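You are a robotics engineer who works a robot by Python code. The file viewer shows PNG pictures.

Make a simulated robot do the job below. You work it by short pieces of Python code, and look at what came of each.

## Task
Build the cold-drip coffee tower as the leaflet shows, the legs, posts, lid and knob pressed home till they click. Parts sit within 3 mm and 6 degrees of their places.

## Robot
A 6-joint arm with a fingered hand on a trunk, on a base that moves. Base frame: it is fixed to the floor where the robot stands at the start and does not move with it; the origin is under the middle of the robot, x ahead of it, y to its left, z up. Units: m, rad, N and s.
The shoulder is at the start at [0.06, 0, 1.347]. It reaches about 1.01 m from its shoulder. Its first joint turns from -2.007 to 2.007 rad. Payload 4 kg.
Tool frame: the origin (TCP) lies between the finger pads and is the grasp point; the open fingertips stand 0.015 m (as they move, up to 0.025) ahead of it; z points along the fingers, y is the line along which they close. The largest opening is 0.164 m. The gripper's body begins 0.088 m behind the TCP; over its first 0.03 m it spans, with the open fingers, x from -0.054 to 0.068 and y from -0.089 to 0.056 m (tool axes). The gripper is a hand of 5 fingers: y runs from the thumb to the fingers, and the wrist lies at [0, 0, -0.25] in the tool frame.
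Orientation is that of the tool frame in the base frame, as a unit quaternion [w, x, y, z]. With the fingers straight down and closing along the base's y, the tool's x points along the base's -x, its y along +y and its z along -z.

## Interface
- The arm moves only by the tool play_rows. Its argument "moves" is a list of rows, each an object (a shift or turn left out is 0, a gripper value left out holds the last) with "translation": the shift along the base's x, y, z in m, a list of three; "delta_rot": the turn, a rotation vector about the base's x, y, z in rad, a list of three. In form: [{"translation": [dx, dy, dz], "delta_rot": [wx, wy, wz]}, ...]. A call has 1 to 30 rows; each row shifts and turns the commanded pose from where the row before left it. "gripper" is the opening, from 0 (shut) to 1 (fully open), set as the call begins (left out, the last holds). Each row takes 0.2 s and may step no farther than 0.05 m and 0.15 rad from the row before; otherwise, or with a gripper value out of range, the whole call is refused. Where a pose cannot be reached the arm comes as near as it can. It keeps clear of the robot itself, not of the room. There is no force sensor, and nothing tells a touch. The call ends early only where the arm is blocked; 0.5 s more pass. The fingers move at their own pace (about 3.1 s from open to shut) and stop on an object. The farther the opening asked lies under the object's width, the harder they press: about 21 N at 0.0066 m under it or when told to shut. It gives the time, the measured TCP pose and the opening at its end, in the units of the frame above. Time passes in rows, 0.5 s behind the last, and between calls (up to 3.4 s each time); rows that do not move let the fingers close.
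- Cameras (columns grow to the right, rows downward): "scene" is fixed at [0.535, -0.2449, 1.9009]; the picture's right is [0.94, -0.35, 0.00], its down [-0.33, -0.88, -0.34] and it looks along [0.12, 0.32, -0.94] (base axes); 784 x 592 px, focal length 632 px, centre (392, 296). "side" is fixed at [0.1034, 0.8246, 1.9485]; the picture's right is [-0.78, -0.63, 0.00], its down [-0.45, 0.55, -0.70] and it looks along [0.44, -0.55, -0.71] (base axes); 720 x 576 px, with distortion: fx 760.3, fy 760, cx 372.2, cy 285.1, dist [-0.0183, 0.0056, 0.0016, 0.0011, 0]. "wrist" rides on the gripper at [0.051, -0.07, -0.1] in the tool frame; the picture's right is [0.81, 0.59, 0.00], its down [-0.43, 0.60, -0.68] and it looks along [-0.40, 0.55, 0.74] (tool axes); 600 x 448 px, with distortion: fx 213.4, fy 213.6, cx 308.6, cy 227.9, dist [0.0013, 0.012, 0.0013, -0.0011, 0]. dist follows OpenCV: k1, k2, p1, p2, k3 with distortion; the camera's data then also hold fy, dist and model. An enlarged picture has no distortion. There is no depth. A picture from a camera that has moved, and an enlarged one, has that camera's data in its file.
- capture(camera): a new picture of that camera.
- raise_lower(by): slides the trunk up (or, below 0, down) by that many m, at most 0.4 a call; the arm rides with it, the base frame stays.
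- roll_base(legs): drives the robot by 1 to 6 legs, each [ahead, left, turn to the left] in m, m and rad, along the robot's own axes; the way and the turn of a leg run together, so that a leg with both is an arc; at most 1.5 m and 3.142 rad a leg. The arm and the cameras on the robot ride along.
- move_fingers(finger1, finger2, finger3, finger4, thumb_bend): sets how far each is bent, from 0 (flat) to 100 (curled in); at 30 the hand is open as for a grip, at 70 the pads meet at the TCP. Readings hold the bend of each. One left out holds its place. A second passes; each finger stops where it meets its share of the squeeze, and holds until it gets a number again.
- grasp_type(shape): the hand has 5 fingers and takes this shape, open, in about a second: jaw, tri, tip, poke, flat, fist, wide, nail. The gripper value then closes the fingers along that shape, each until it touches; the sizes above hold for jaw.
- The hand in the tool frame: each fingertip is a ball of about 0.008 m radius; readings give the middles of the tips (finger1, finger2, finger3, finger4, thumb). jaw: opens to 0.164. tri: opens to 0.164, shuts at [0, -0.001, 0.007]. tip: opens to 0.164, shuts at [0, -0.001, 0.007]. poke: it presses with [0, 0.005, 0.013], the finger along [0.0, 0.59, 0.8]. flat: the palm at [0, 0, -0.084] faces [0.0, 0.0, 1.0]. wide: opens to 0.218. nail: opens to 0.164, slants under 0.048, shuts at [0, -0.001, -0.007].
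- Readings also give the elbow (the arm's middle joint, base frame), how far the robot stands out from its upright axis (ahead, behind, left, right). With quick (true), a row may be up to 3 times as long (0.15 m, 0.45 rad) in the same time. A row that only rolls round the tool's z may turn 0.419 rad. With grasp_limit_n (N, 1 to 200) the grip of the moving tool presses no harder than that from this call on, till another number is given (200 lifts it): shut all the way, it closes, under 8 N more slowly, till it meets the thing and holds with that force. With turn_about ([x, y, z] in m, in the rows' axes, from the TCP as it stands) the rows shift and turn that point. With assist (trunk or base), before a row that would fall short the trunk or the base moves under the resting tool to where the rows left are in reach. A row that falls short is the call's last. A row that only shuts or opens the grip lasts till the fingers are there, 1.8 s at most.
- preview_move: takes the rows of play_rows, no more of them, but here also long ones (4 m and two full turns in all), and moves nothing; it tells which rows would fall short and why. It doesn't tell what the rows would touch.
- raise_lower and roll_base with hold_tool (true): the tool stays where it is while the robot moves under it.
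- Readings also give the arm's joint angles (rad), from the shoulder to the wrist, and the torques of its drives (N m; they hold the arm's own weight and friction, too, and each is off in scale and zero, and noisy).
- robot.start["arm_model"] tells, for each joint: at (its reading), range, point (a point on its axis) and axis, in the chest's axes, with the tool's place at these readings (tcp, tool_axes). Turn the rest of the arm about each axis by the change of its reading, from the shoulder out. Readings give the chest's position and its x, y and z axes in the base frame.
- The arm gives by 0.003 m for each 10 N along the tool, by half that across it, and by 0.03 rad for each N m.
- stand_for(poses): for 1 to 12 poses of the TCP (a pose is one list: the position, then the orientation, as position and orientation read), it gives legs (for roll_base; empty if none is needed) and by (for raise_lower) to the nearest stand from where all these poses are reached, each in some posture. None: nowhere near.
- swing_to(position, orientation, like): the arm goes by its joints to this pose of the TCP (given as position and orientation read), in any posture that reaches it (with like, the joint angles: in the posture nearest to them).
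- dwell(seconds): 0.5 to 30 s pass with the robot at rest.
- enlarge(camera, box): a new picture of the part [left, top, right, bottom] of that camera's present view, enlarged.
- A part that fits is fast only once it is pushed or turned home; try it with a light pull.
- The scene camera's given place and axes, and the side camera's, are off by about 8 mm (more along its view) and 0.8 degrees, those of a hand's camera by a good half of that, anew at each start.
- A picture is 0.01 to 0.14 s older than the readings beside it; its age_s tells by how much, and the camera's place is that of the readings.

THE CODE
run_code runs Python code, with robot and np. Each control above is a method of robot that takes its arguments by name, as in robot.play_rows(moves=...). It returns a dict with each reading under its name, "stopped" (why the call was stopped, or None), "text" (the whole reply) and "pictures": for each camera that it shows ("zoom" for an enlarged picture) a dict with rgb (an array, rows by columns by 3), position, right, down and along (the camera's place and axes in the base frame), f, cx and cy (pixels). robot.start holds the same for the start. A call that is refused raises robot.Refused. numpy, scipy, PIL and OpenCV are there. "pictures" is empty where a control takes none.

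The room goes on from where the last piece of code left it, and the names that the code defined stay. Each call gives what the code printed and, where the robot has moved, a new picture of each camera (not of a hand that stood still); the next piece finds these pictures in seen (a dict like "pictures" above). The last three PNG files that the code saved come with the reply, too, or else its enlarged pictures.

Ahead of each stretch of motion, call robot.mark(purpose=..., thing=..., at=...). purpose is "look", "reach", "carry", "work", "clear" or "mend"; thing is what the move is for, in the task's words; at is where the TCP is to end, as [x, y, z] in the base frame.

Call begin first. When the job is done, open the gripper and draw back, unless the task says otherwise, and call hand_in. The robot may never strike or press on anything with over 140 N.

Request:
begin()

```text
The code runs in /workdir/runs/start0.
time_s: 0.0
position: [0.5027, -0.1316, 1.1823]
orientation: [-0.001, -0.001, 1.0, 0.001]
finger_gap: 0.1641
shape: jaw
bend: [30.0, 30.0, 30.0, 30.0, 30.0]
fingertips: [[0.0847, -0.0281, 0.0062], [0.0532, 0.0737, 0.0069], [-0.0525, 0.0731, 0.007], [-0.0853, -0.0278, 0.0075], [-0.0003, -0.0891, 0.0068]]
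joint angles: [0.293, 0.279, 0.0, 2.028, 0.0, 0.834, -1.864]
joint torques: [-0.09, -21.05, 0.34, -8.7, -0.09, 0.05, 0.09]
elbow: [0.1888, -0.0404, 1.6742]
trunk travel left (down, up): [-0.875, 0.115]
robot x, y, heading: [-0.0014, -0.0007, 0.005]
stands out: [0.599, 0.308, 0.308, 0.308]
chest position: [0.0012, 0.0009, 1.3461]
chest axes: [[1.0, 0.0, -0.0012], [0.0, 1.0, -0.0004], [0.0012, 0.0004, 1.0]]
at 0 s; pictures: scene, wrist, side
```

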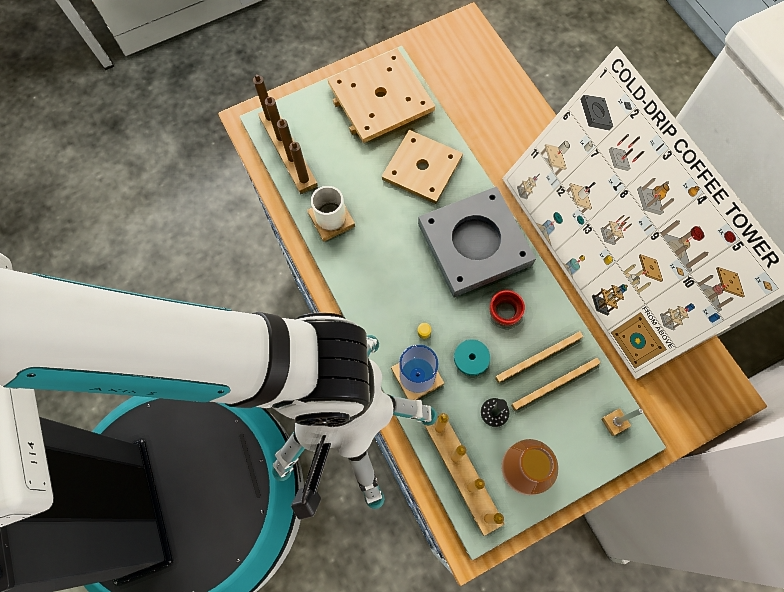

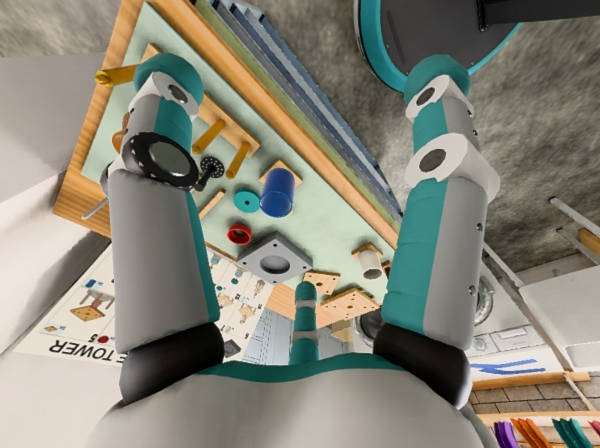

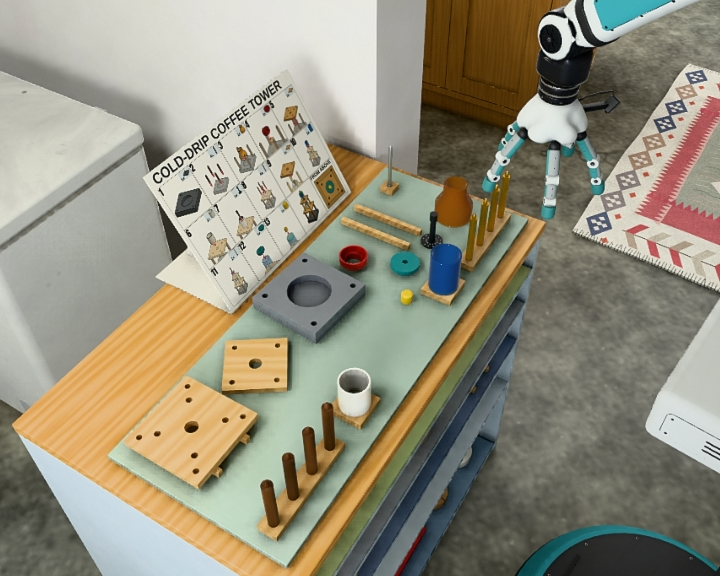

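```python
print(robot.start.keys())
for k,v in robot.start.items():
    if k not in ('pictures',): print(k, v)
for k,v in robot.start['pictures'].items():
    print(k,{a:(b if a!='rgb' else b.shape) for a,b in v.items()})
r=robot.enlarge(camera='scene', box=[490,30,784,390])
z=r['pictures']['zoom']; print({a:(b if a!='rgb' else b.shape) for a,b in z.items()})
r=robot.enlarge(camera='side', box=[130,60,360,320])
```

```text
dict_keys(['stopped', 'text', 'time_s', 'position', 'orientation', 'finger_gap', 'shape', 'bend', 'fingertips', 'joint angles', 'joint torques', 'elbow', 'trunk travel left (down, up)', 'robot x, y, heading', 'stands out', 'chest position', 'chest axes', 'pictures', 'arm_model'])
stopped None
text time_s: 0.0
position: [0.5027, -0.1316, 1.1823]
orientation: [-0.001, -0.001, 1.0, 0.001]
finger_gap: 0.1641
shape: jaw
bend: [30.0, 30.0, 30.0, 30.0, 30.0]
fingertips: [[0.0847, -0.0281, 0.0062], [0.0532, 0.0737, 0.0069], [-0.0525, 0.0731, 0.007], [-0.0853, -0.0278, 0.0075], [-0.0003, -0.0891, 0.0068]]
joint angles: [0.293, 0.279, 0.0, 2.028, 0.0, 0.834, -1.864]
joint torques: [-0.09, -21.05, 0.34, -8.7, -0.09, 0.05, 0.09]
elbow: [0.1888, -0.0404, 1.6742]
trunk travel left (down, up): [-0.875, 0.115]
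robot x, y, heading: [-0.0014, -0.0007, 0.005]
stands out: [0.599, 0.308, 0.308, 0.308]
chest position: [0.0012, 0.0009, 1.3461]
chest axes: [[1.0, 0.0, -0.0012], [0.0, 1.0, -0.0004], [0.0012, 0.0004, 1.0]]
time_s 0.0
position [0.5027, -0.1316, 1.1823]
orientation [-0.001, -0.001, 1.0, 0.001]
finger_gap 0.1641
shape jaw
bend [30.0, 30.0, 30.0, 30.0, 30.0]
fingertips [[0.0847, -0.0281, 0.0062], [0.0532, 0.0737, 0.0069], [-0.0525, 0.0731, 0.007], [-0.0853, -0.0278, 0.0075], [-0.0003, -0.0891, 0.0068]]
joint angles [0.293, 0.279, 0.0, 2.028, 0.0, 0.834, -1.864]
joint torques [-0.09, -21.05, 0.34, -8.7, -0.09, 0.05, 0.09]
elbow [0.1888, -0.0404, 1.6742]
trunk travel left (down, up) [-0.875, 0.115]
robot x, y, heading [-0.0014, -0.0007, 0.005]
stands out [0.599, 0.308, 0.308, 0.308]
chest position [0.0012, 0.0009, 1.3461]
chest axes [[1.0, 0.0, -0.0012], [0.0, 1.0, -0.0004], [0.0012, 0.0004, 1.0]]
arm_model {'at': [0.29269, 0.27873, 0.0, 2.02807, -0.00017, 0.83479, -1.86349], 'range': [[-1.95477, 1.95477], [-0.31416, 2.70526], [0.0, 0.0], [0.03491, 2.56563], [-2.86234, 2.86234], [-1.41372, 1.41372], [-3.00197, 3.00197]], 'point': [[0.0586, -0.0005, -0.0996], [0.0584, -0.0005, 0.0004], [0.0862, -0.009, 0.1022], [0.1869, -0.0395, 0.329], [0.3038, -0.0747, 0.2711], [0.499, -0.1334, 0.0868], [0.4991, -0.1334, 0.0168]], 'axis': [[0.0012, 0.0004, -1.0], [0.2886, 0.9575, 0.0007], [0.0, 0.0, 0.0], [0.2886, 0.9575, 0.0007], [0.7104, -0.2136, -0.6706], [0.2885, 0.9575, 0.0006], [0.0011, 0.0003, -1.0]], 'slides': [False, False, False, False, False, False, False], 'tcp': [0.4993, -0.1333, -0.1632], 'tool_axes': [[-1.0, 0.0, -0.0011], [0.0, 1.0, 0.0003], [0.0011, 0.0003, -1.0]]}
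scene {'position': array([ 0.535 , -0.2449,  1.9009]), 'right': array([ 0.9382, -0.3462,  0.    ]), 'down': array([-0.3259, -0.8833, -0.3368]), 'along': array([ 0.1166,  0.316 , -0.9416]), 'f': 632.2, 'cx': 392.0, 'cy': 296.0, 'age_s': 0.072, 'rgb': (592, 784, 3)}
wrist {'position': array([ 0.4497, -0.2021,  1.2827]), 'right': array([-0.809 ,  0.5878, -0.0009]), 'down': array([0.4327, 0.5966, 0.6759]), 'along': array([ 0.3977,  0.5464, -0.7371]), 'f': 213.4, 'cx': 308.6, 'cy': 227.9, 'fy': 213.6, 'dist': array([ 0.0013,  0.012 ,  0.0013, -0.0011,  0.    ]), 'model': 'radial', 'age_s': 0.043, 'rgb': (448, 600, 3)}
side {'position': array([0.1034, 0.8246, 1.9485]), 'right': array([-0.7789, -0.6272,  0.    ]), 'down': array([-0.4461,  0.5539, -0.703 ]), 'along': array([ 0.4409, -0.5475, -0.7112]), 'f': 760.3, 'cx': 372.2, 'cy': 285.1, 'fy': 760.0, 'dist': array([-0.0183,  0.0056,  0.0016,  0.0011,  0.    ]), 'model': 'radial', 'age_s': 0.092, 'rgb': (576, 720, 3)}
{'position': array([ 0.535 , -0.2449,  1.9009]), 'right': array([ 0.9382, -0.3462,  0.    ]), 'down': array([-0.3259, -0.8833, -0.3368]), 'along': array([ 0.1166,  0.316 , -0.9416]), 'f': 1039.6, 'cx': 139.4, 'cy': 437.4, 'age_s': 0.072, 'rgb': (592, 784, 3)}
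at 0 s; pictures: 002_zoom.png, 003_zoom.png
```

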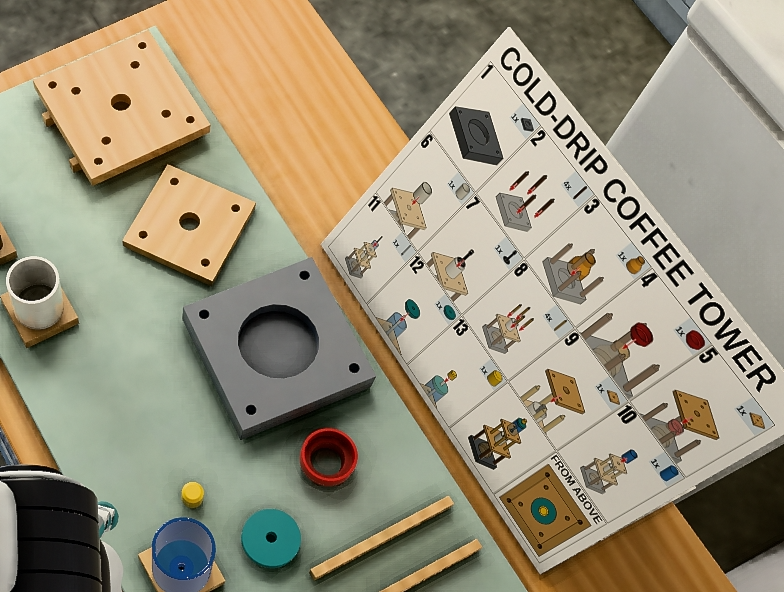

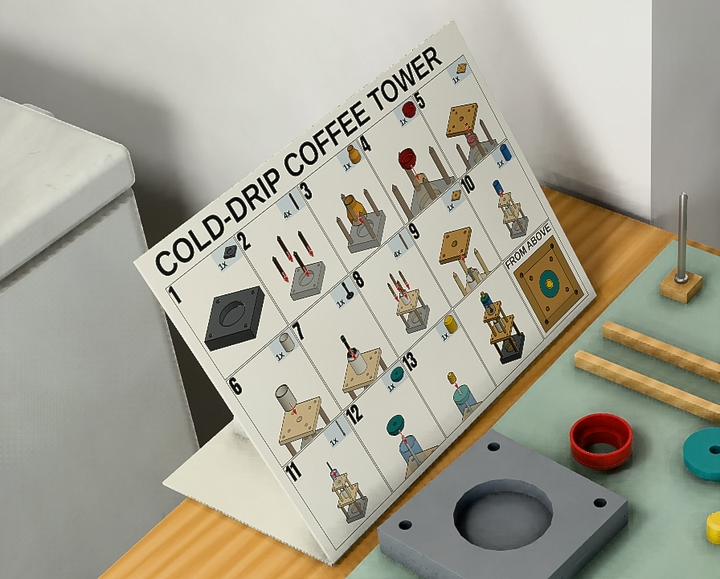

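```python
import cv2
from PIL import Image
def save(a,name): Image.fromarray(np.ascontiguousarray(a)).save(name)
def Rm(c): return np.array([c['right'],c['down'],c['along']])
def zoom(cam,box):
    return robot.enlarge(camera=cam, box=[int(b) for b in box])['pictures']['zoom']
def proj(c,P):
    P=np.atleast_2d(np.array(P,float)); q=(P-c['position'])@Rm(c).T
    x=q[:,0]/q[:,2]; y=q[:,1]/q[:,2]
    if 'dist' in c:
        k1,k2,p1,p2,k3=c['dist']; r2=x*x+y*y; s=1+k1*r2+k2*r2**2+k3*r2**3
        x,y=x*s+2*p1*x*y+p2*(r2+2*x*x), y*s+p1*(r2+2*y*y)+2*p2*x*y
    return np.stack([c['f']*x+c['cx'],c.get('fy',c['f'])*y+c['cy']],1)
def mosaic(cam,box,S=6):
    # undistorted S-times picture of box, with camera data
    c0=robot.start['pictures'][cam]; H,W=c0['rgb'].shape[:2]
    tw,th=int(W/S),int(H/S)
    out=None
    x0,y0,x1,y1=box
    Wo,Ho=int((x1-x0)*S),int((y1-y0)*S)
    acc=np.zeros((Ho,Wo,3),np.float32); wt=np.zeros((Ho,Wo),np.float32)
    F=c0['f']*S; CX=(c0['cx']-x0)*S; CY=(c0['cy']-y0)*S
    xs=list(range(x0,max(x0+1,x1-tw+1),tw-8)); ys=list(range(y0,max(y0+1,y1-th+1),th-8))
    if xs[-1]+tw<x1: xs.append(x1-tw)
    if ys[-1]+th<y1: ys.append(y1-th)
    for y in ys:
        for x in xs:
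            z=zoom(cam,[x,y,x+tw,y+th])
            s=F/z['f']
            M=np.array([[s,0,CX-s*z['cx']],[0,s,CY-s*z['cy']]])
            h,w=z['rgb'].shape[:2]
            m=np.minimum.outer(np.minimum(np.arange(h)+1,h-np.arange(h)),np.minimum(np.arange(w)+1,w-np.arange(w))).astype(np.float32)
            m=np.clip(m-2,0,40)
            im=cv2.warpAffine(z['rgb'].astype(np.float32),M,(Wo,Ho)); mm=cv2.warpAffine(m,M,(Wo,Ho))
            acc+=im*mm[...,None]; wt+=mm
    rgb=(acc/np.maximum(wt,1e-6)[...,None]).astype(np.uint8)
    return dict(rgb=rgb,position=z['position'],right=z['right'],down=z['down'],along=z['along'],f=F,cx=CX,cy=CY)
Lf=mosaic('scene',[490,30,784,390])
print(Lf['rgb'].shape)
src=(np.array([[617,45],[800,275],[637,378],[503,178]],np.float32)-[490,30])*6
dst=np.array([[0,0],[2000,0],[2000,1400],[0,1400]],np.float32)
Hm=cv2.getPerspectiveTransform(src.astype(np.float32),dst)
rect=cv2.warpPerspective(Lf['rgb'],Hm,(2000,1400))
save(rect,'leaf.png')
```

```text
(2160, 1764, 3)
at 0 s; pictures: leaf.png
```

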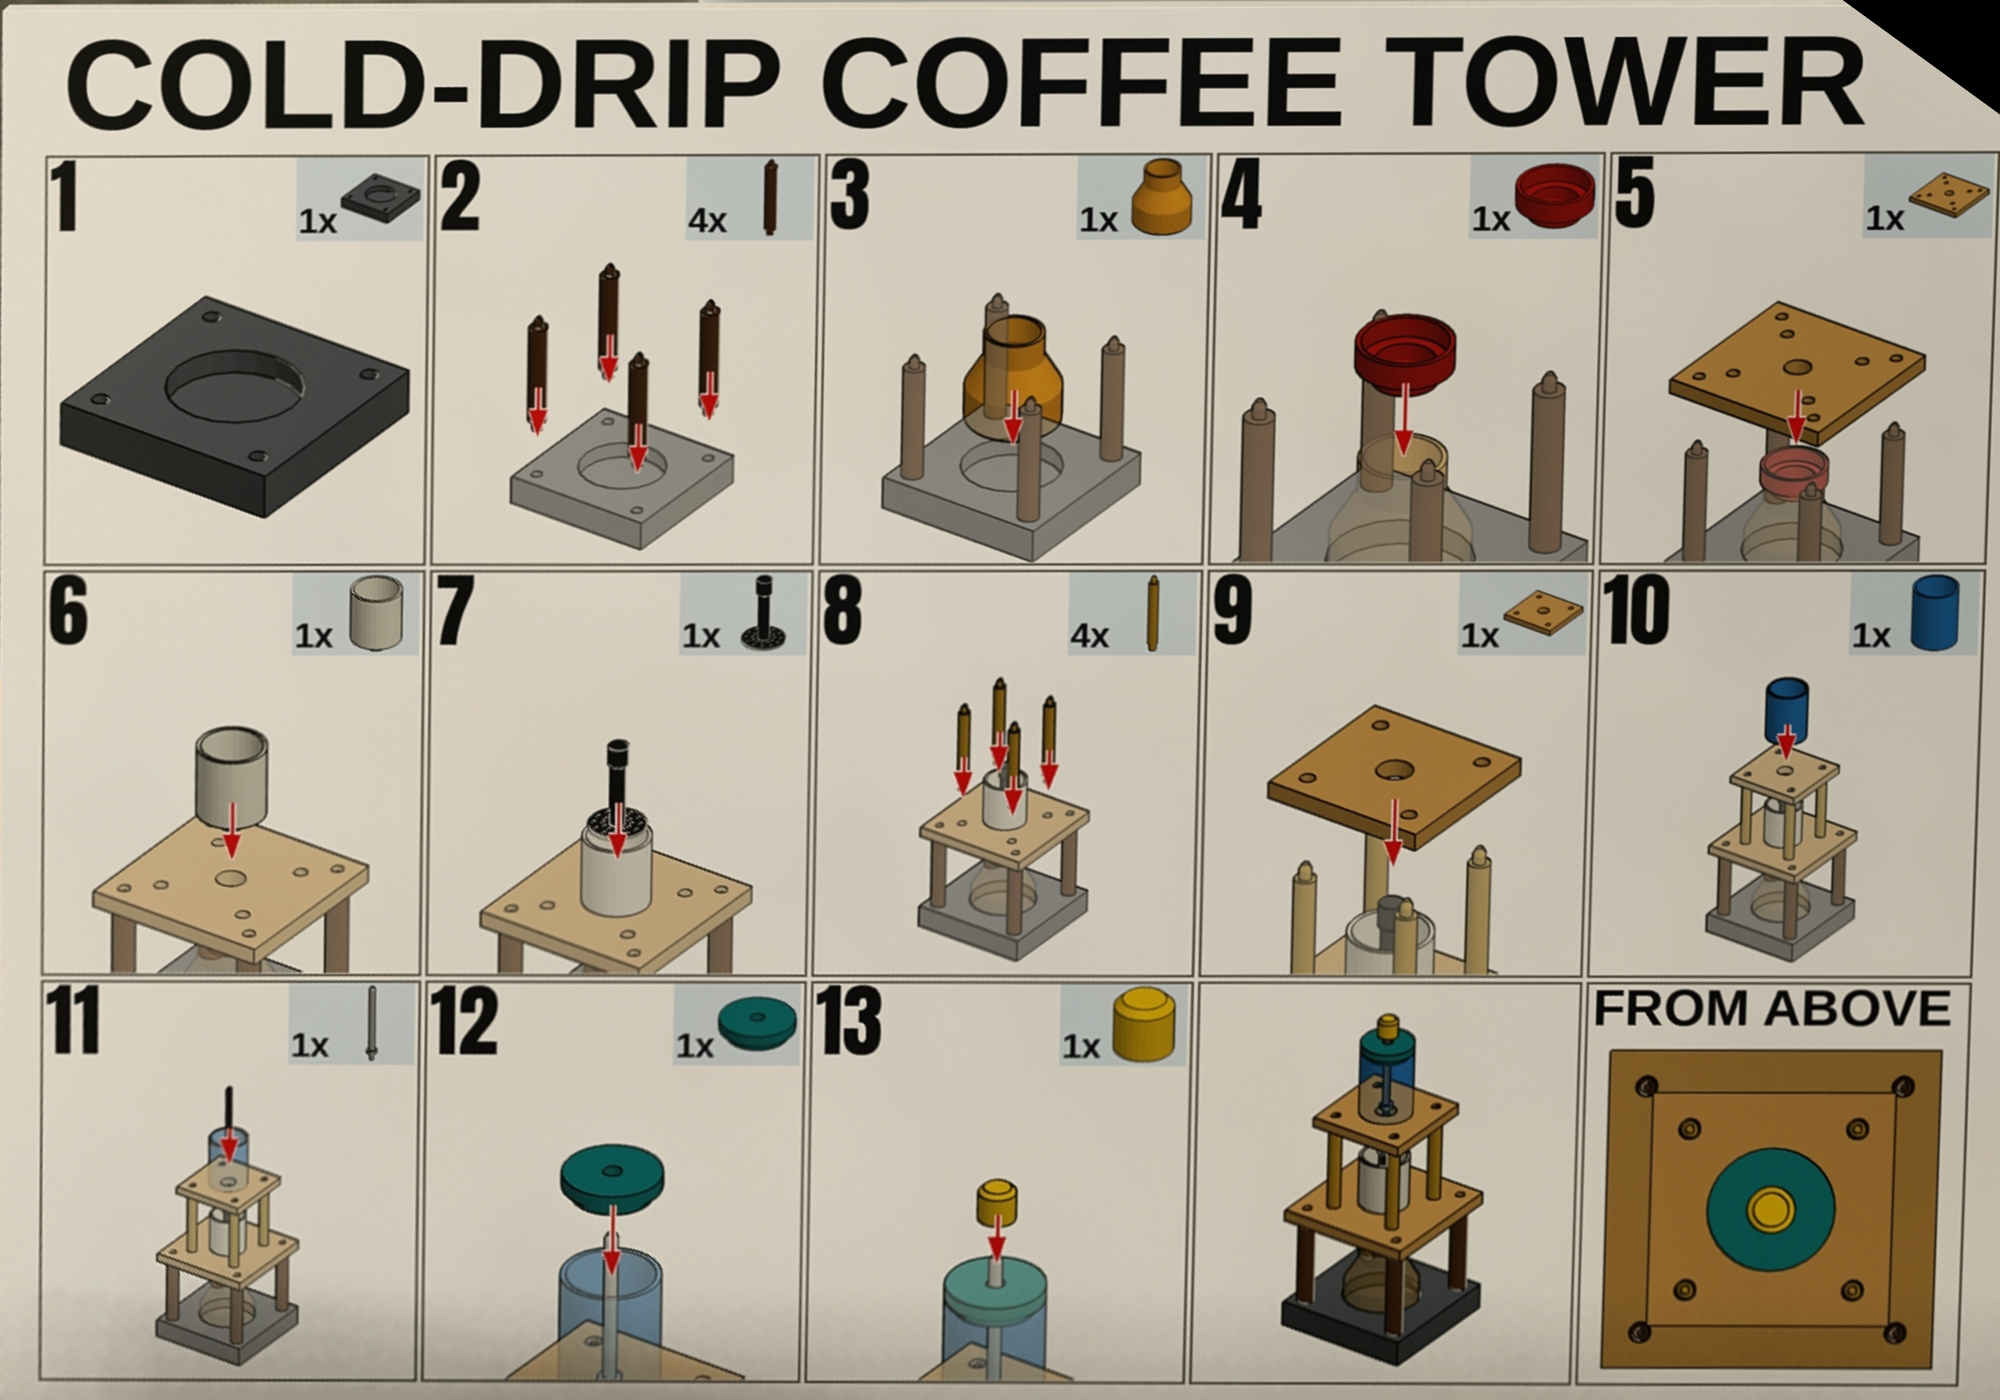

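```python
SC0=mosaic('scene',[210,0,690,590])
SD0=mosaic('side',[90,130,560,576])
print(SC0['rgb'].shape,SD0['rgb'].shape)
def crop(c,box,scale=1,name=None,grid=0):
    x0,y0,x1,y1=[int(b) for b in box]
    a=c['rgb'][max(y0,0):y1,max(x0,0):x1]
    if scale!=1: a=cv2.resize(a,None,fx=scale,fy=scale,interpolation=cv2.INTER_CUBIC if scale>1 else cv2.INTER_AREA)
    a=a.copy()
    if name: save(a,name)
    return a
crop(SC0,[0,200,1700,1900],1,'a.png')
crop(SC0,[1000,1650,2800,3400],1,'b.png')
```

```text
(3540, 2880, 3) (2676, 2820, 3)
at 0 s; pictures: a.png, b.png
```

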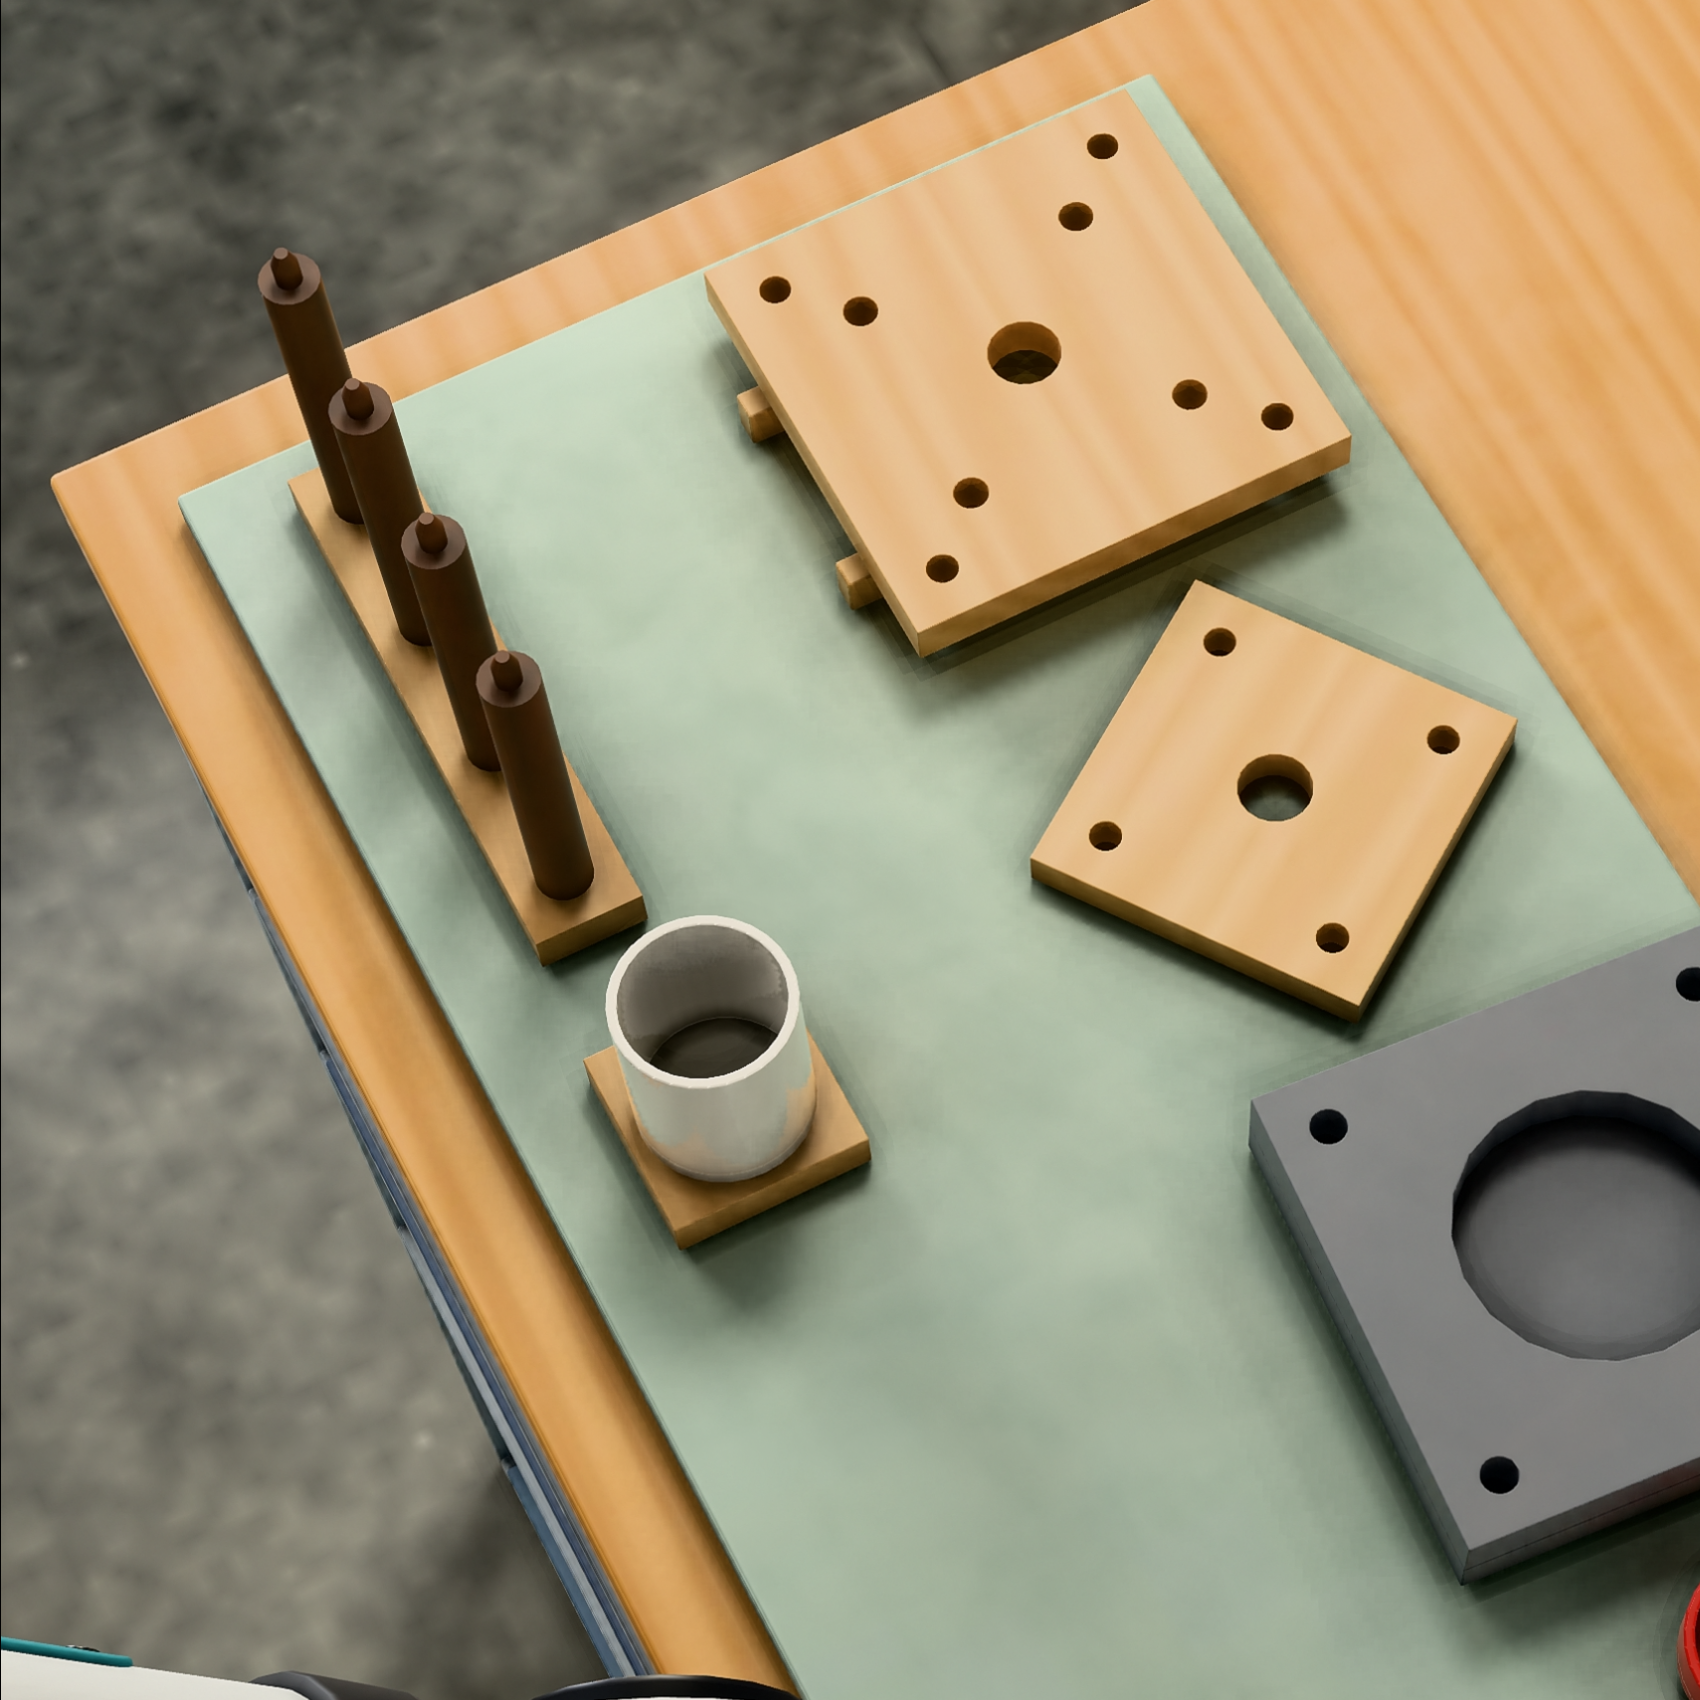

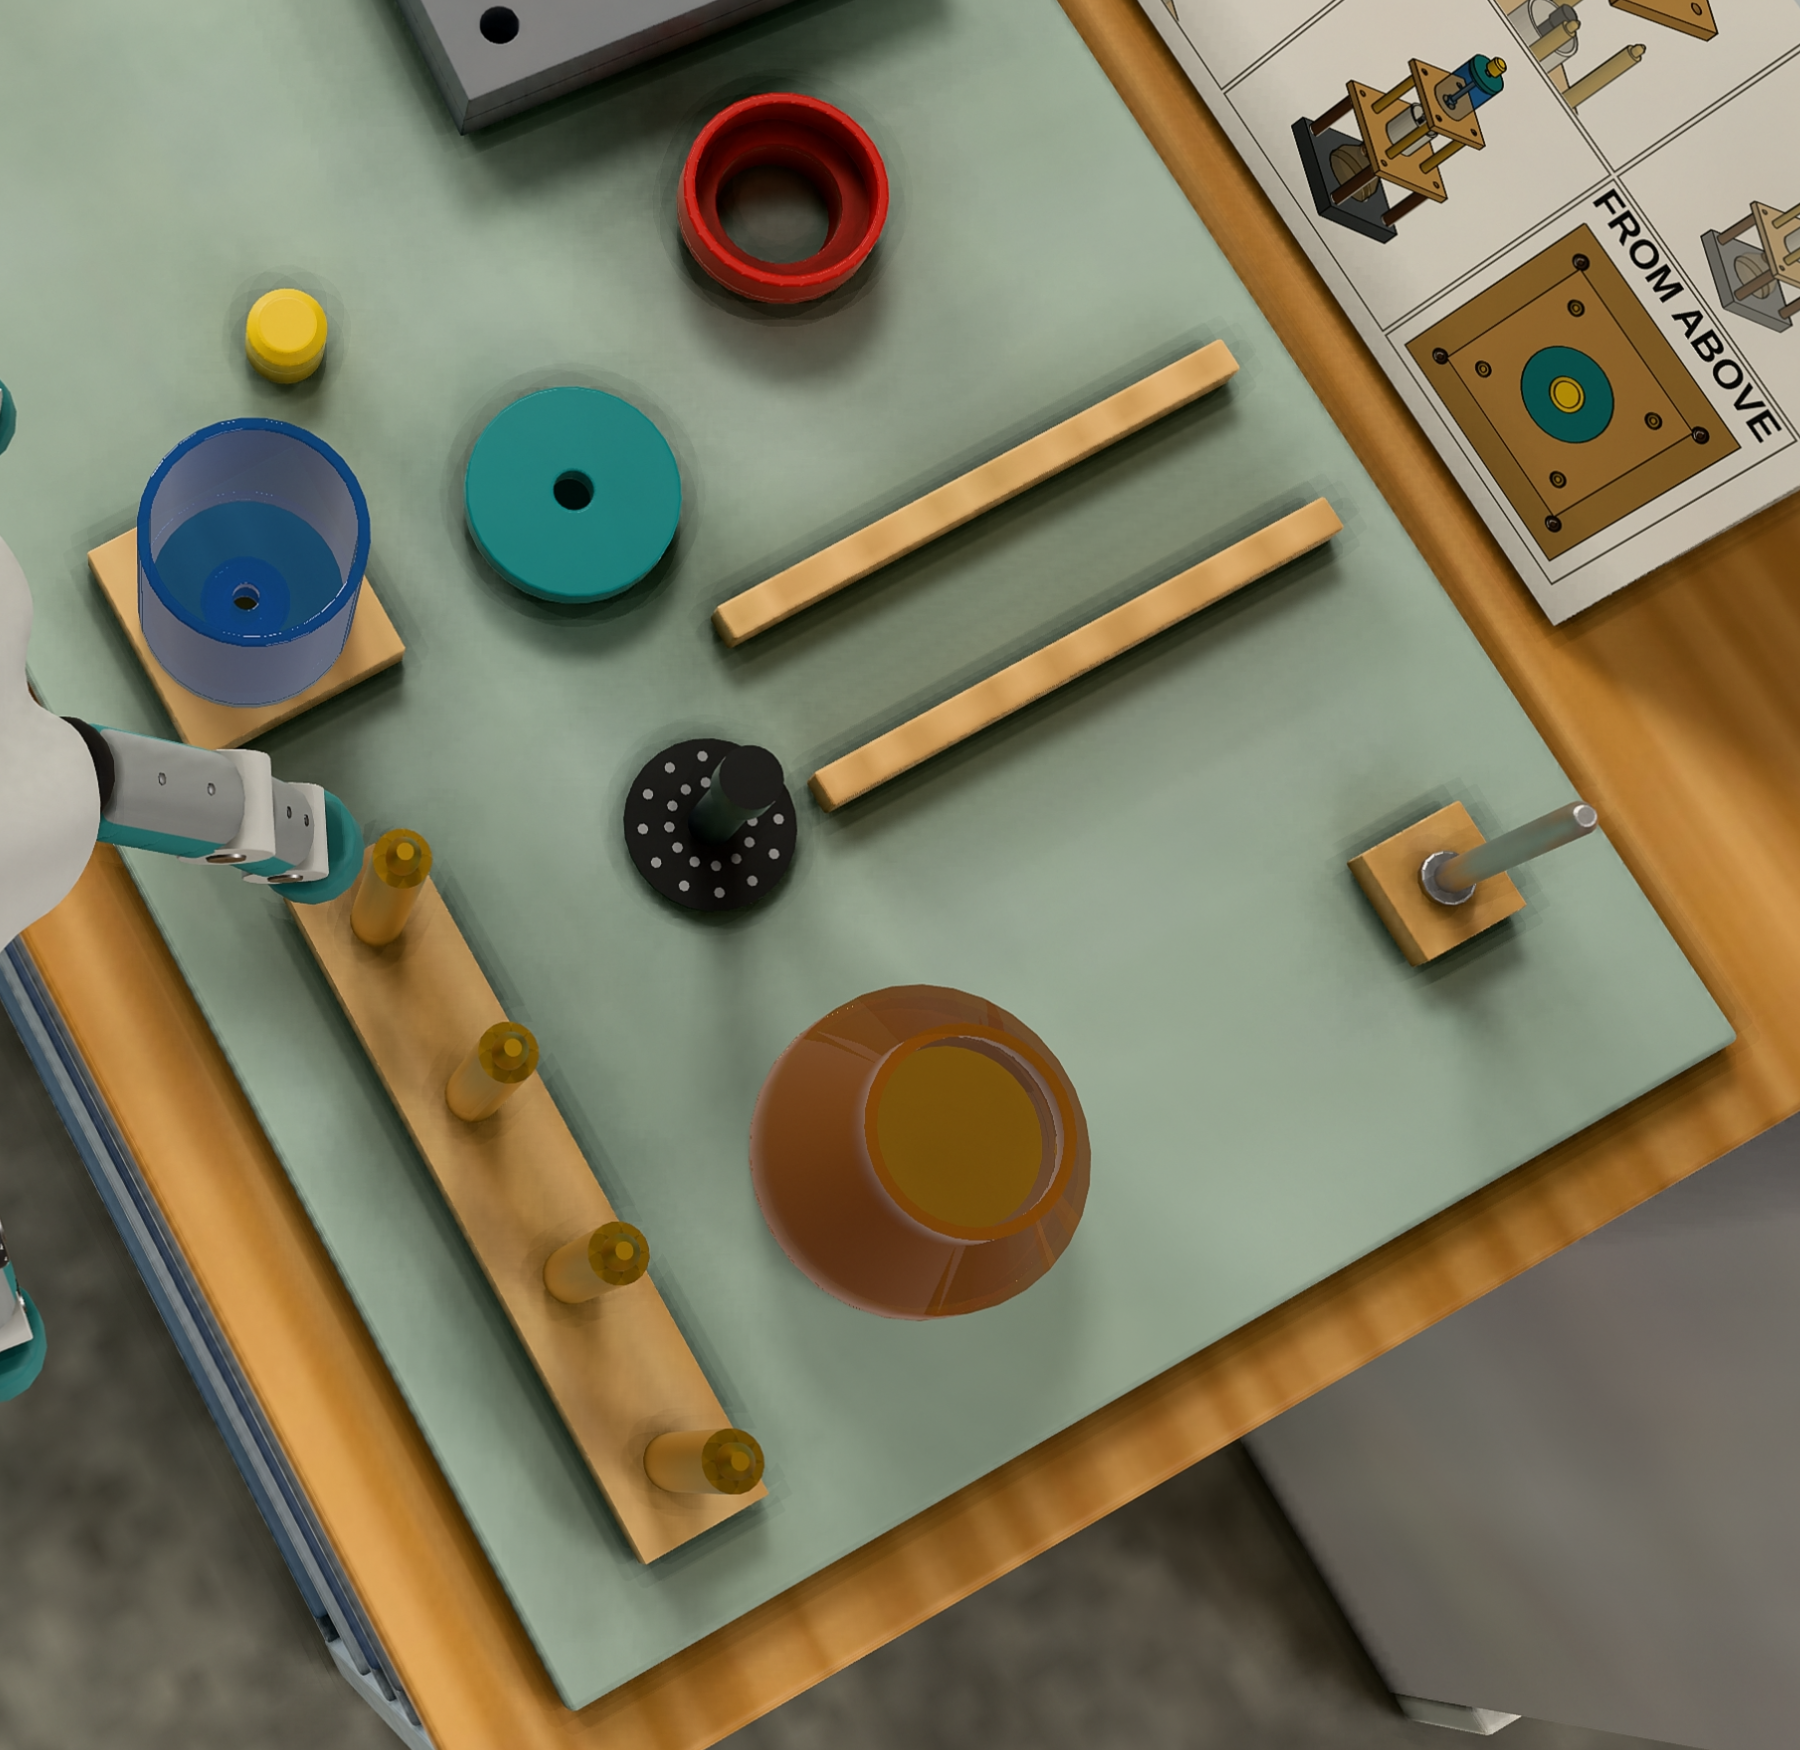

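```python
crop(SD0,[50,1150,1850,2676],1,'a.png')
crop(SD0,[900,0,2820,1400],1,'b.png')
crop(SC0,[1150,1000,2150,1900],1,'c.png')
```

```text
at 0 s; pictures: a.png, b.png, c.png
```

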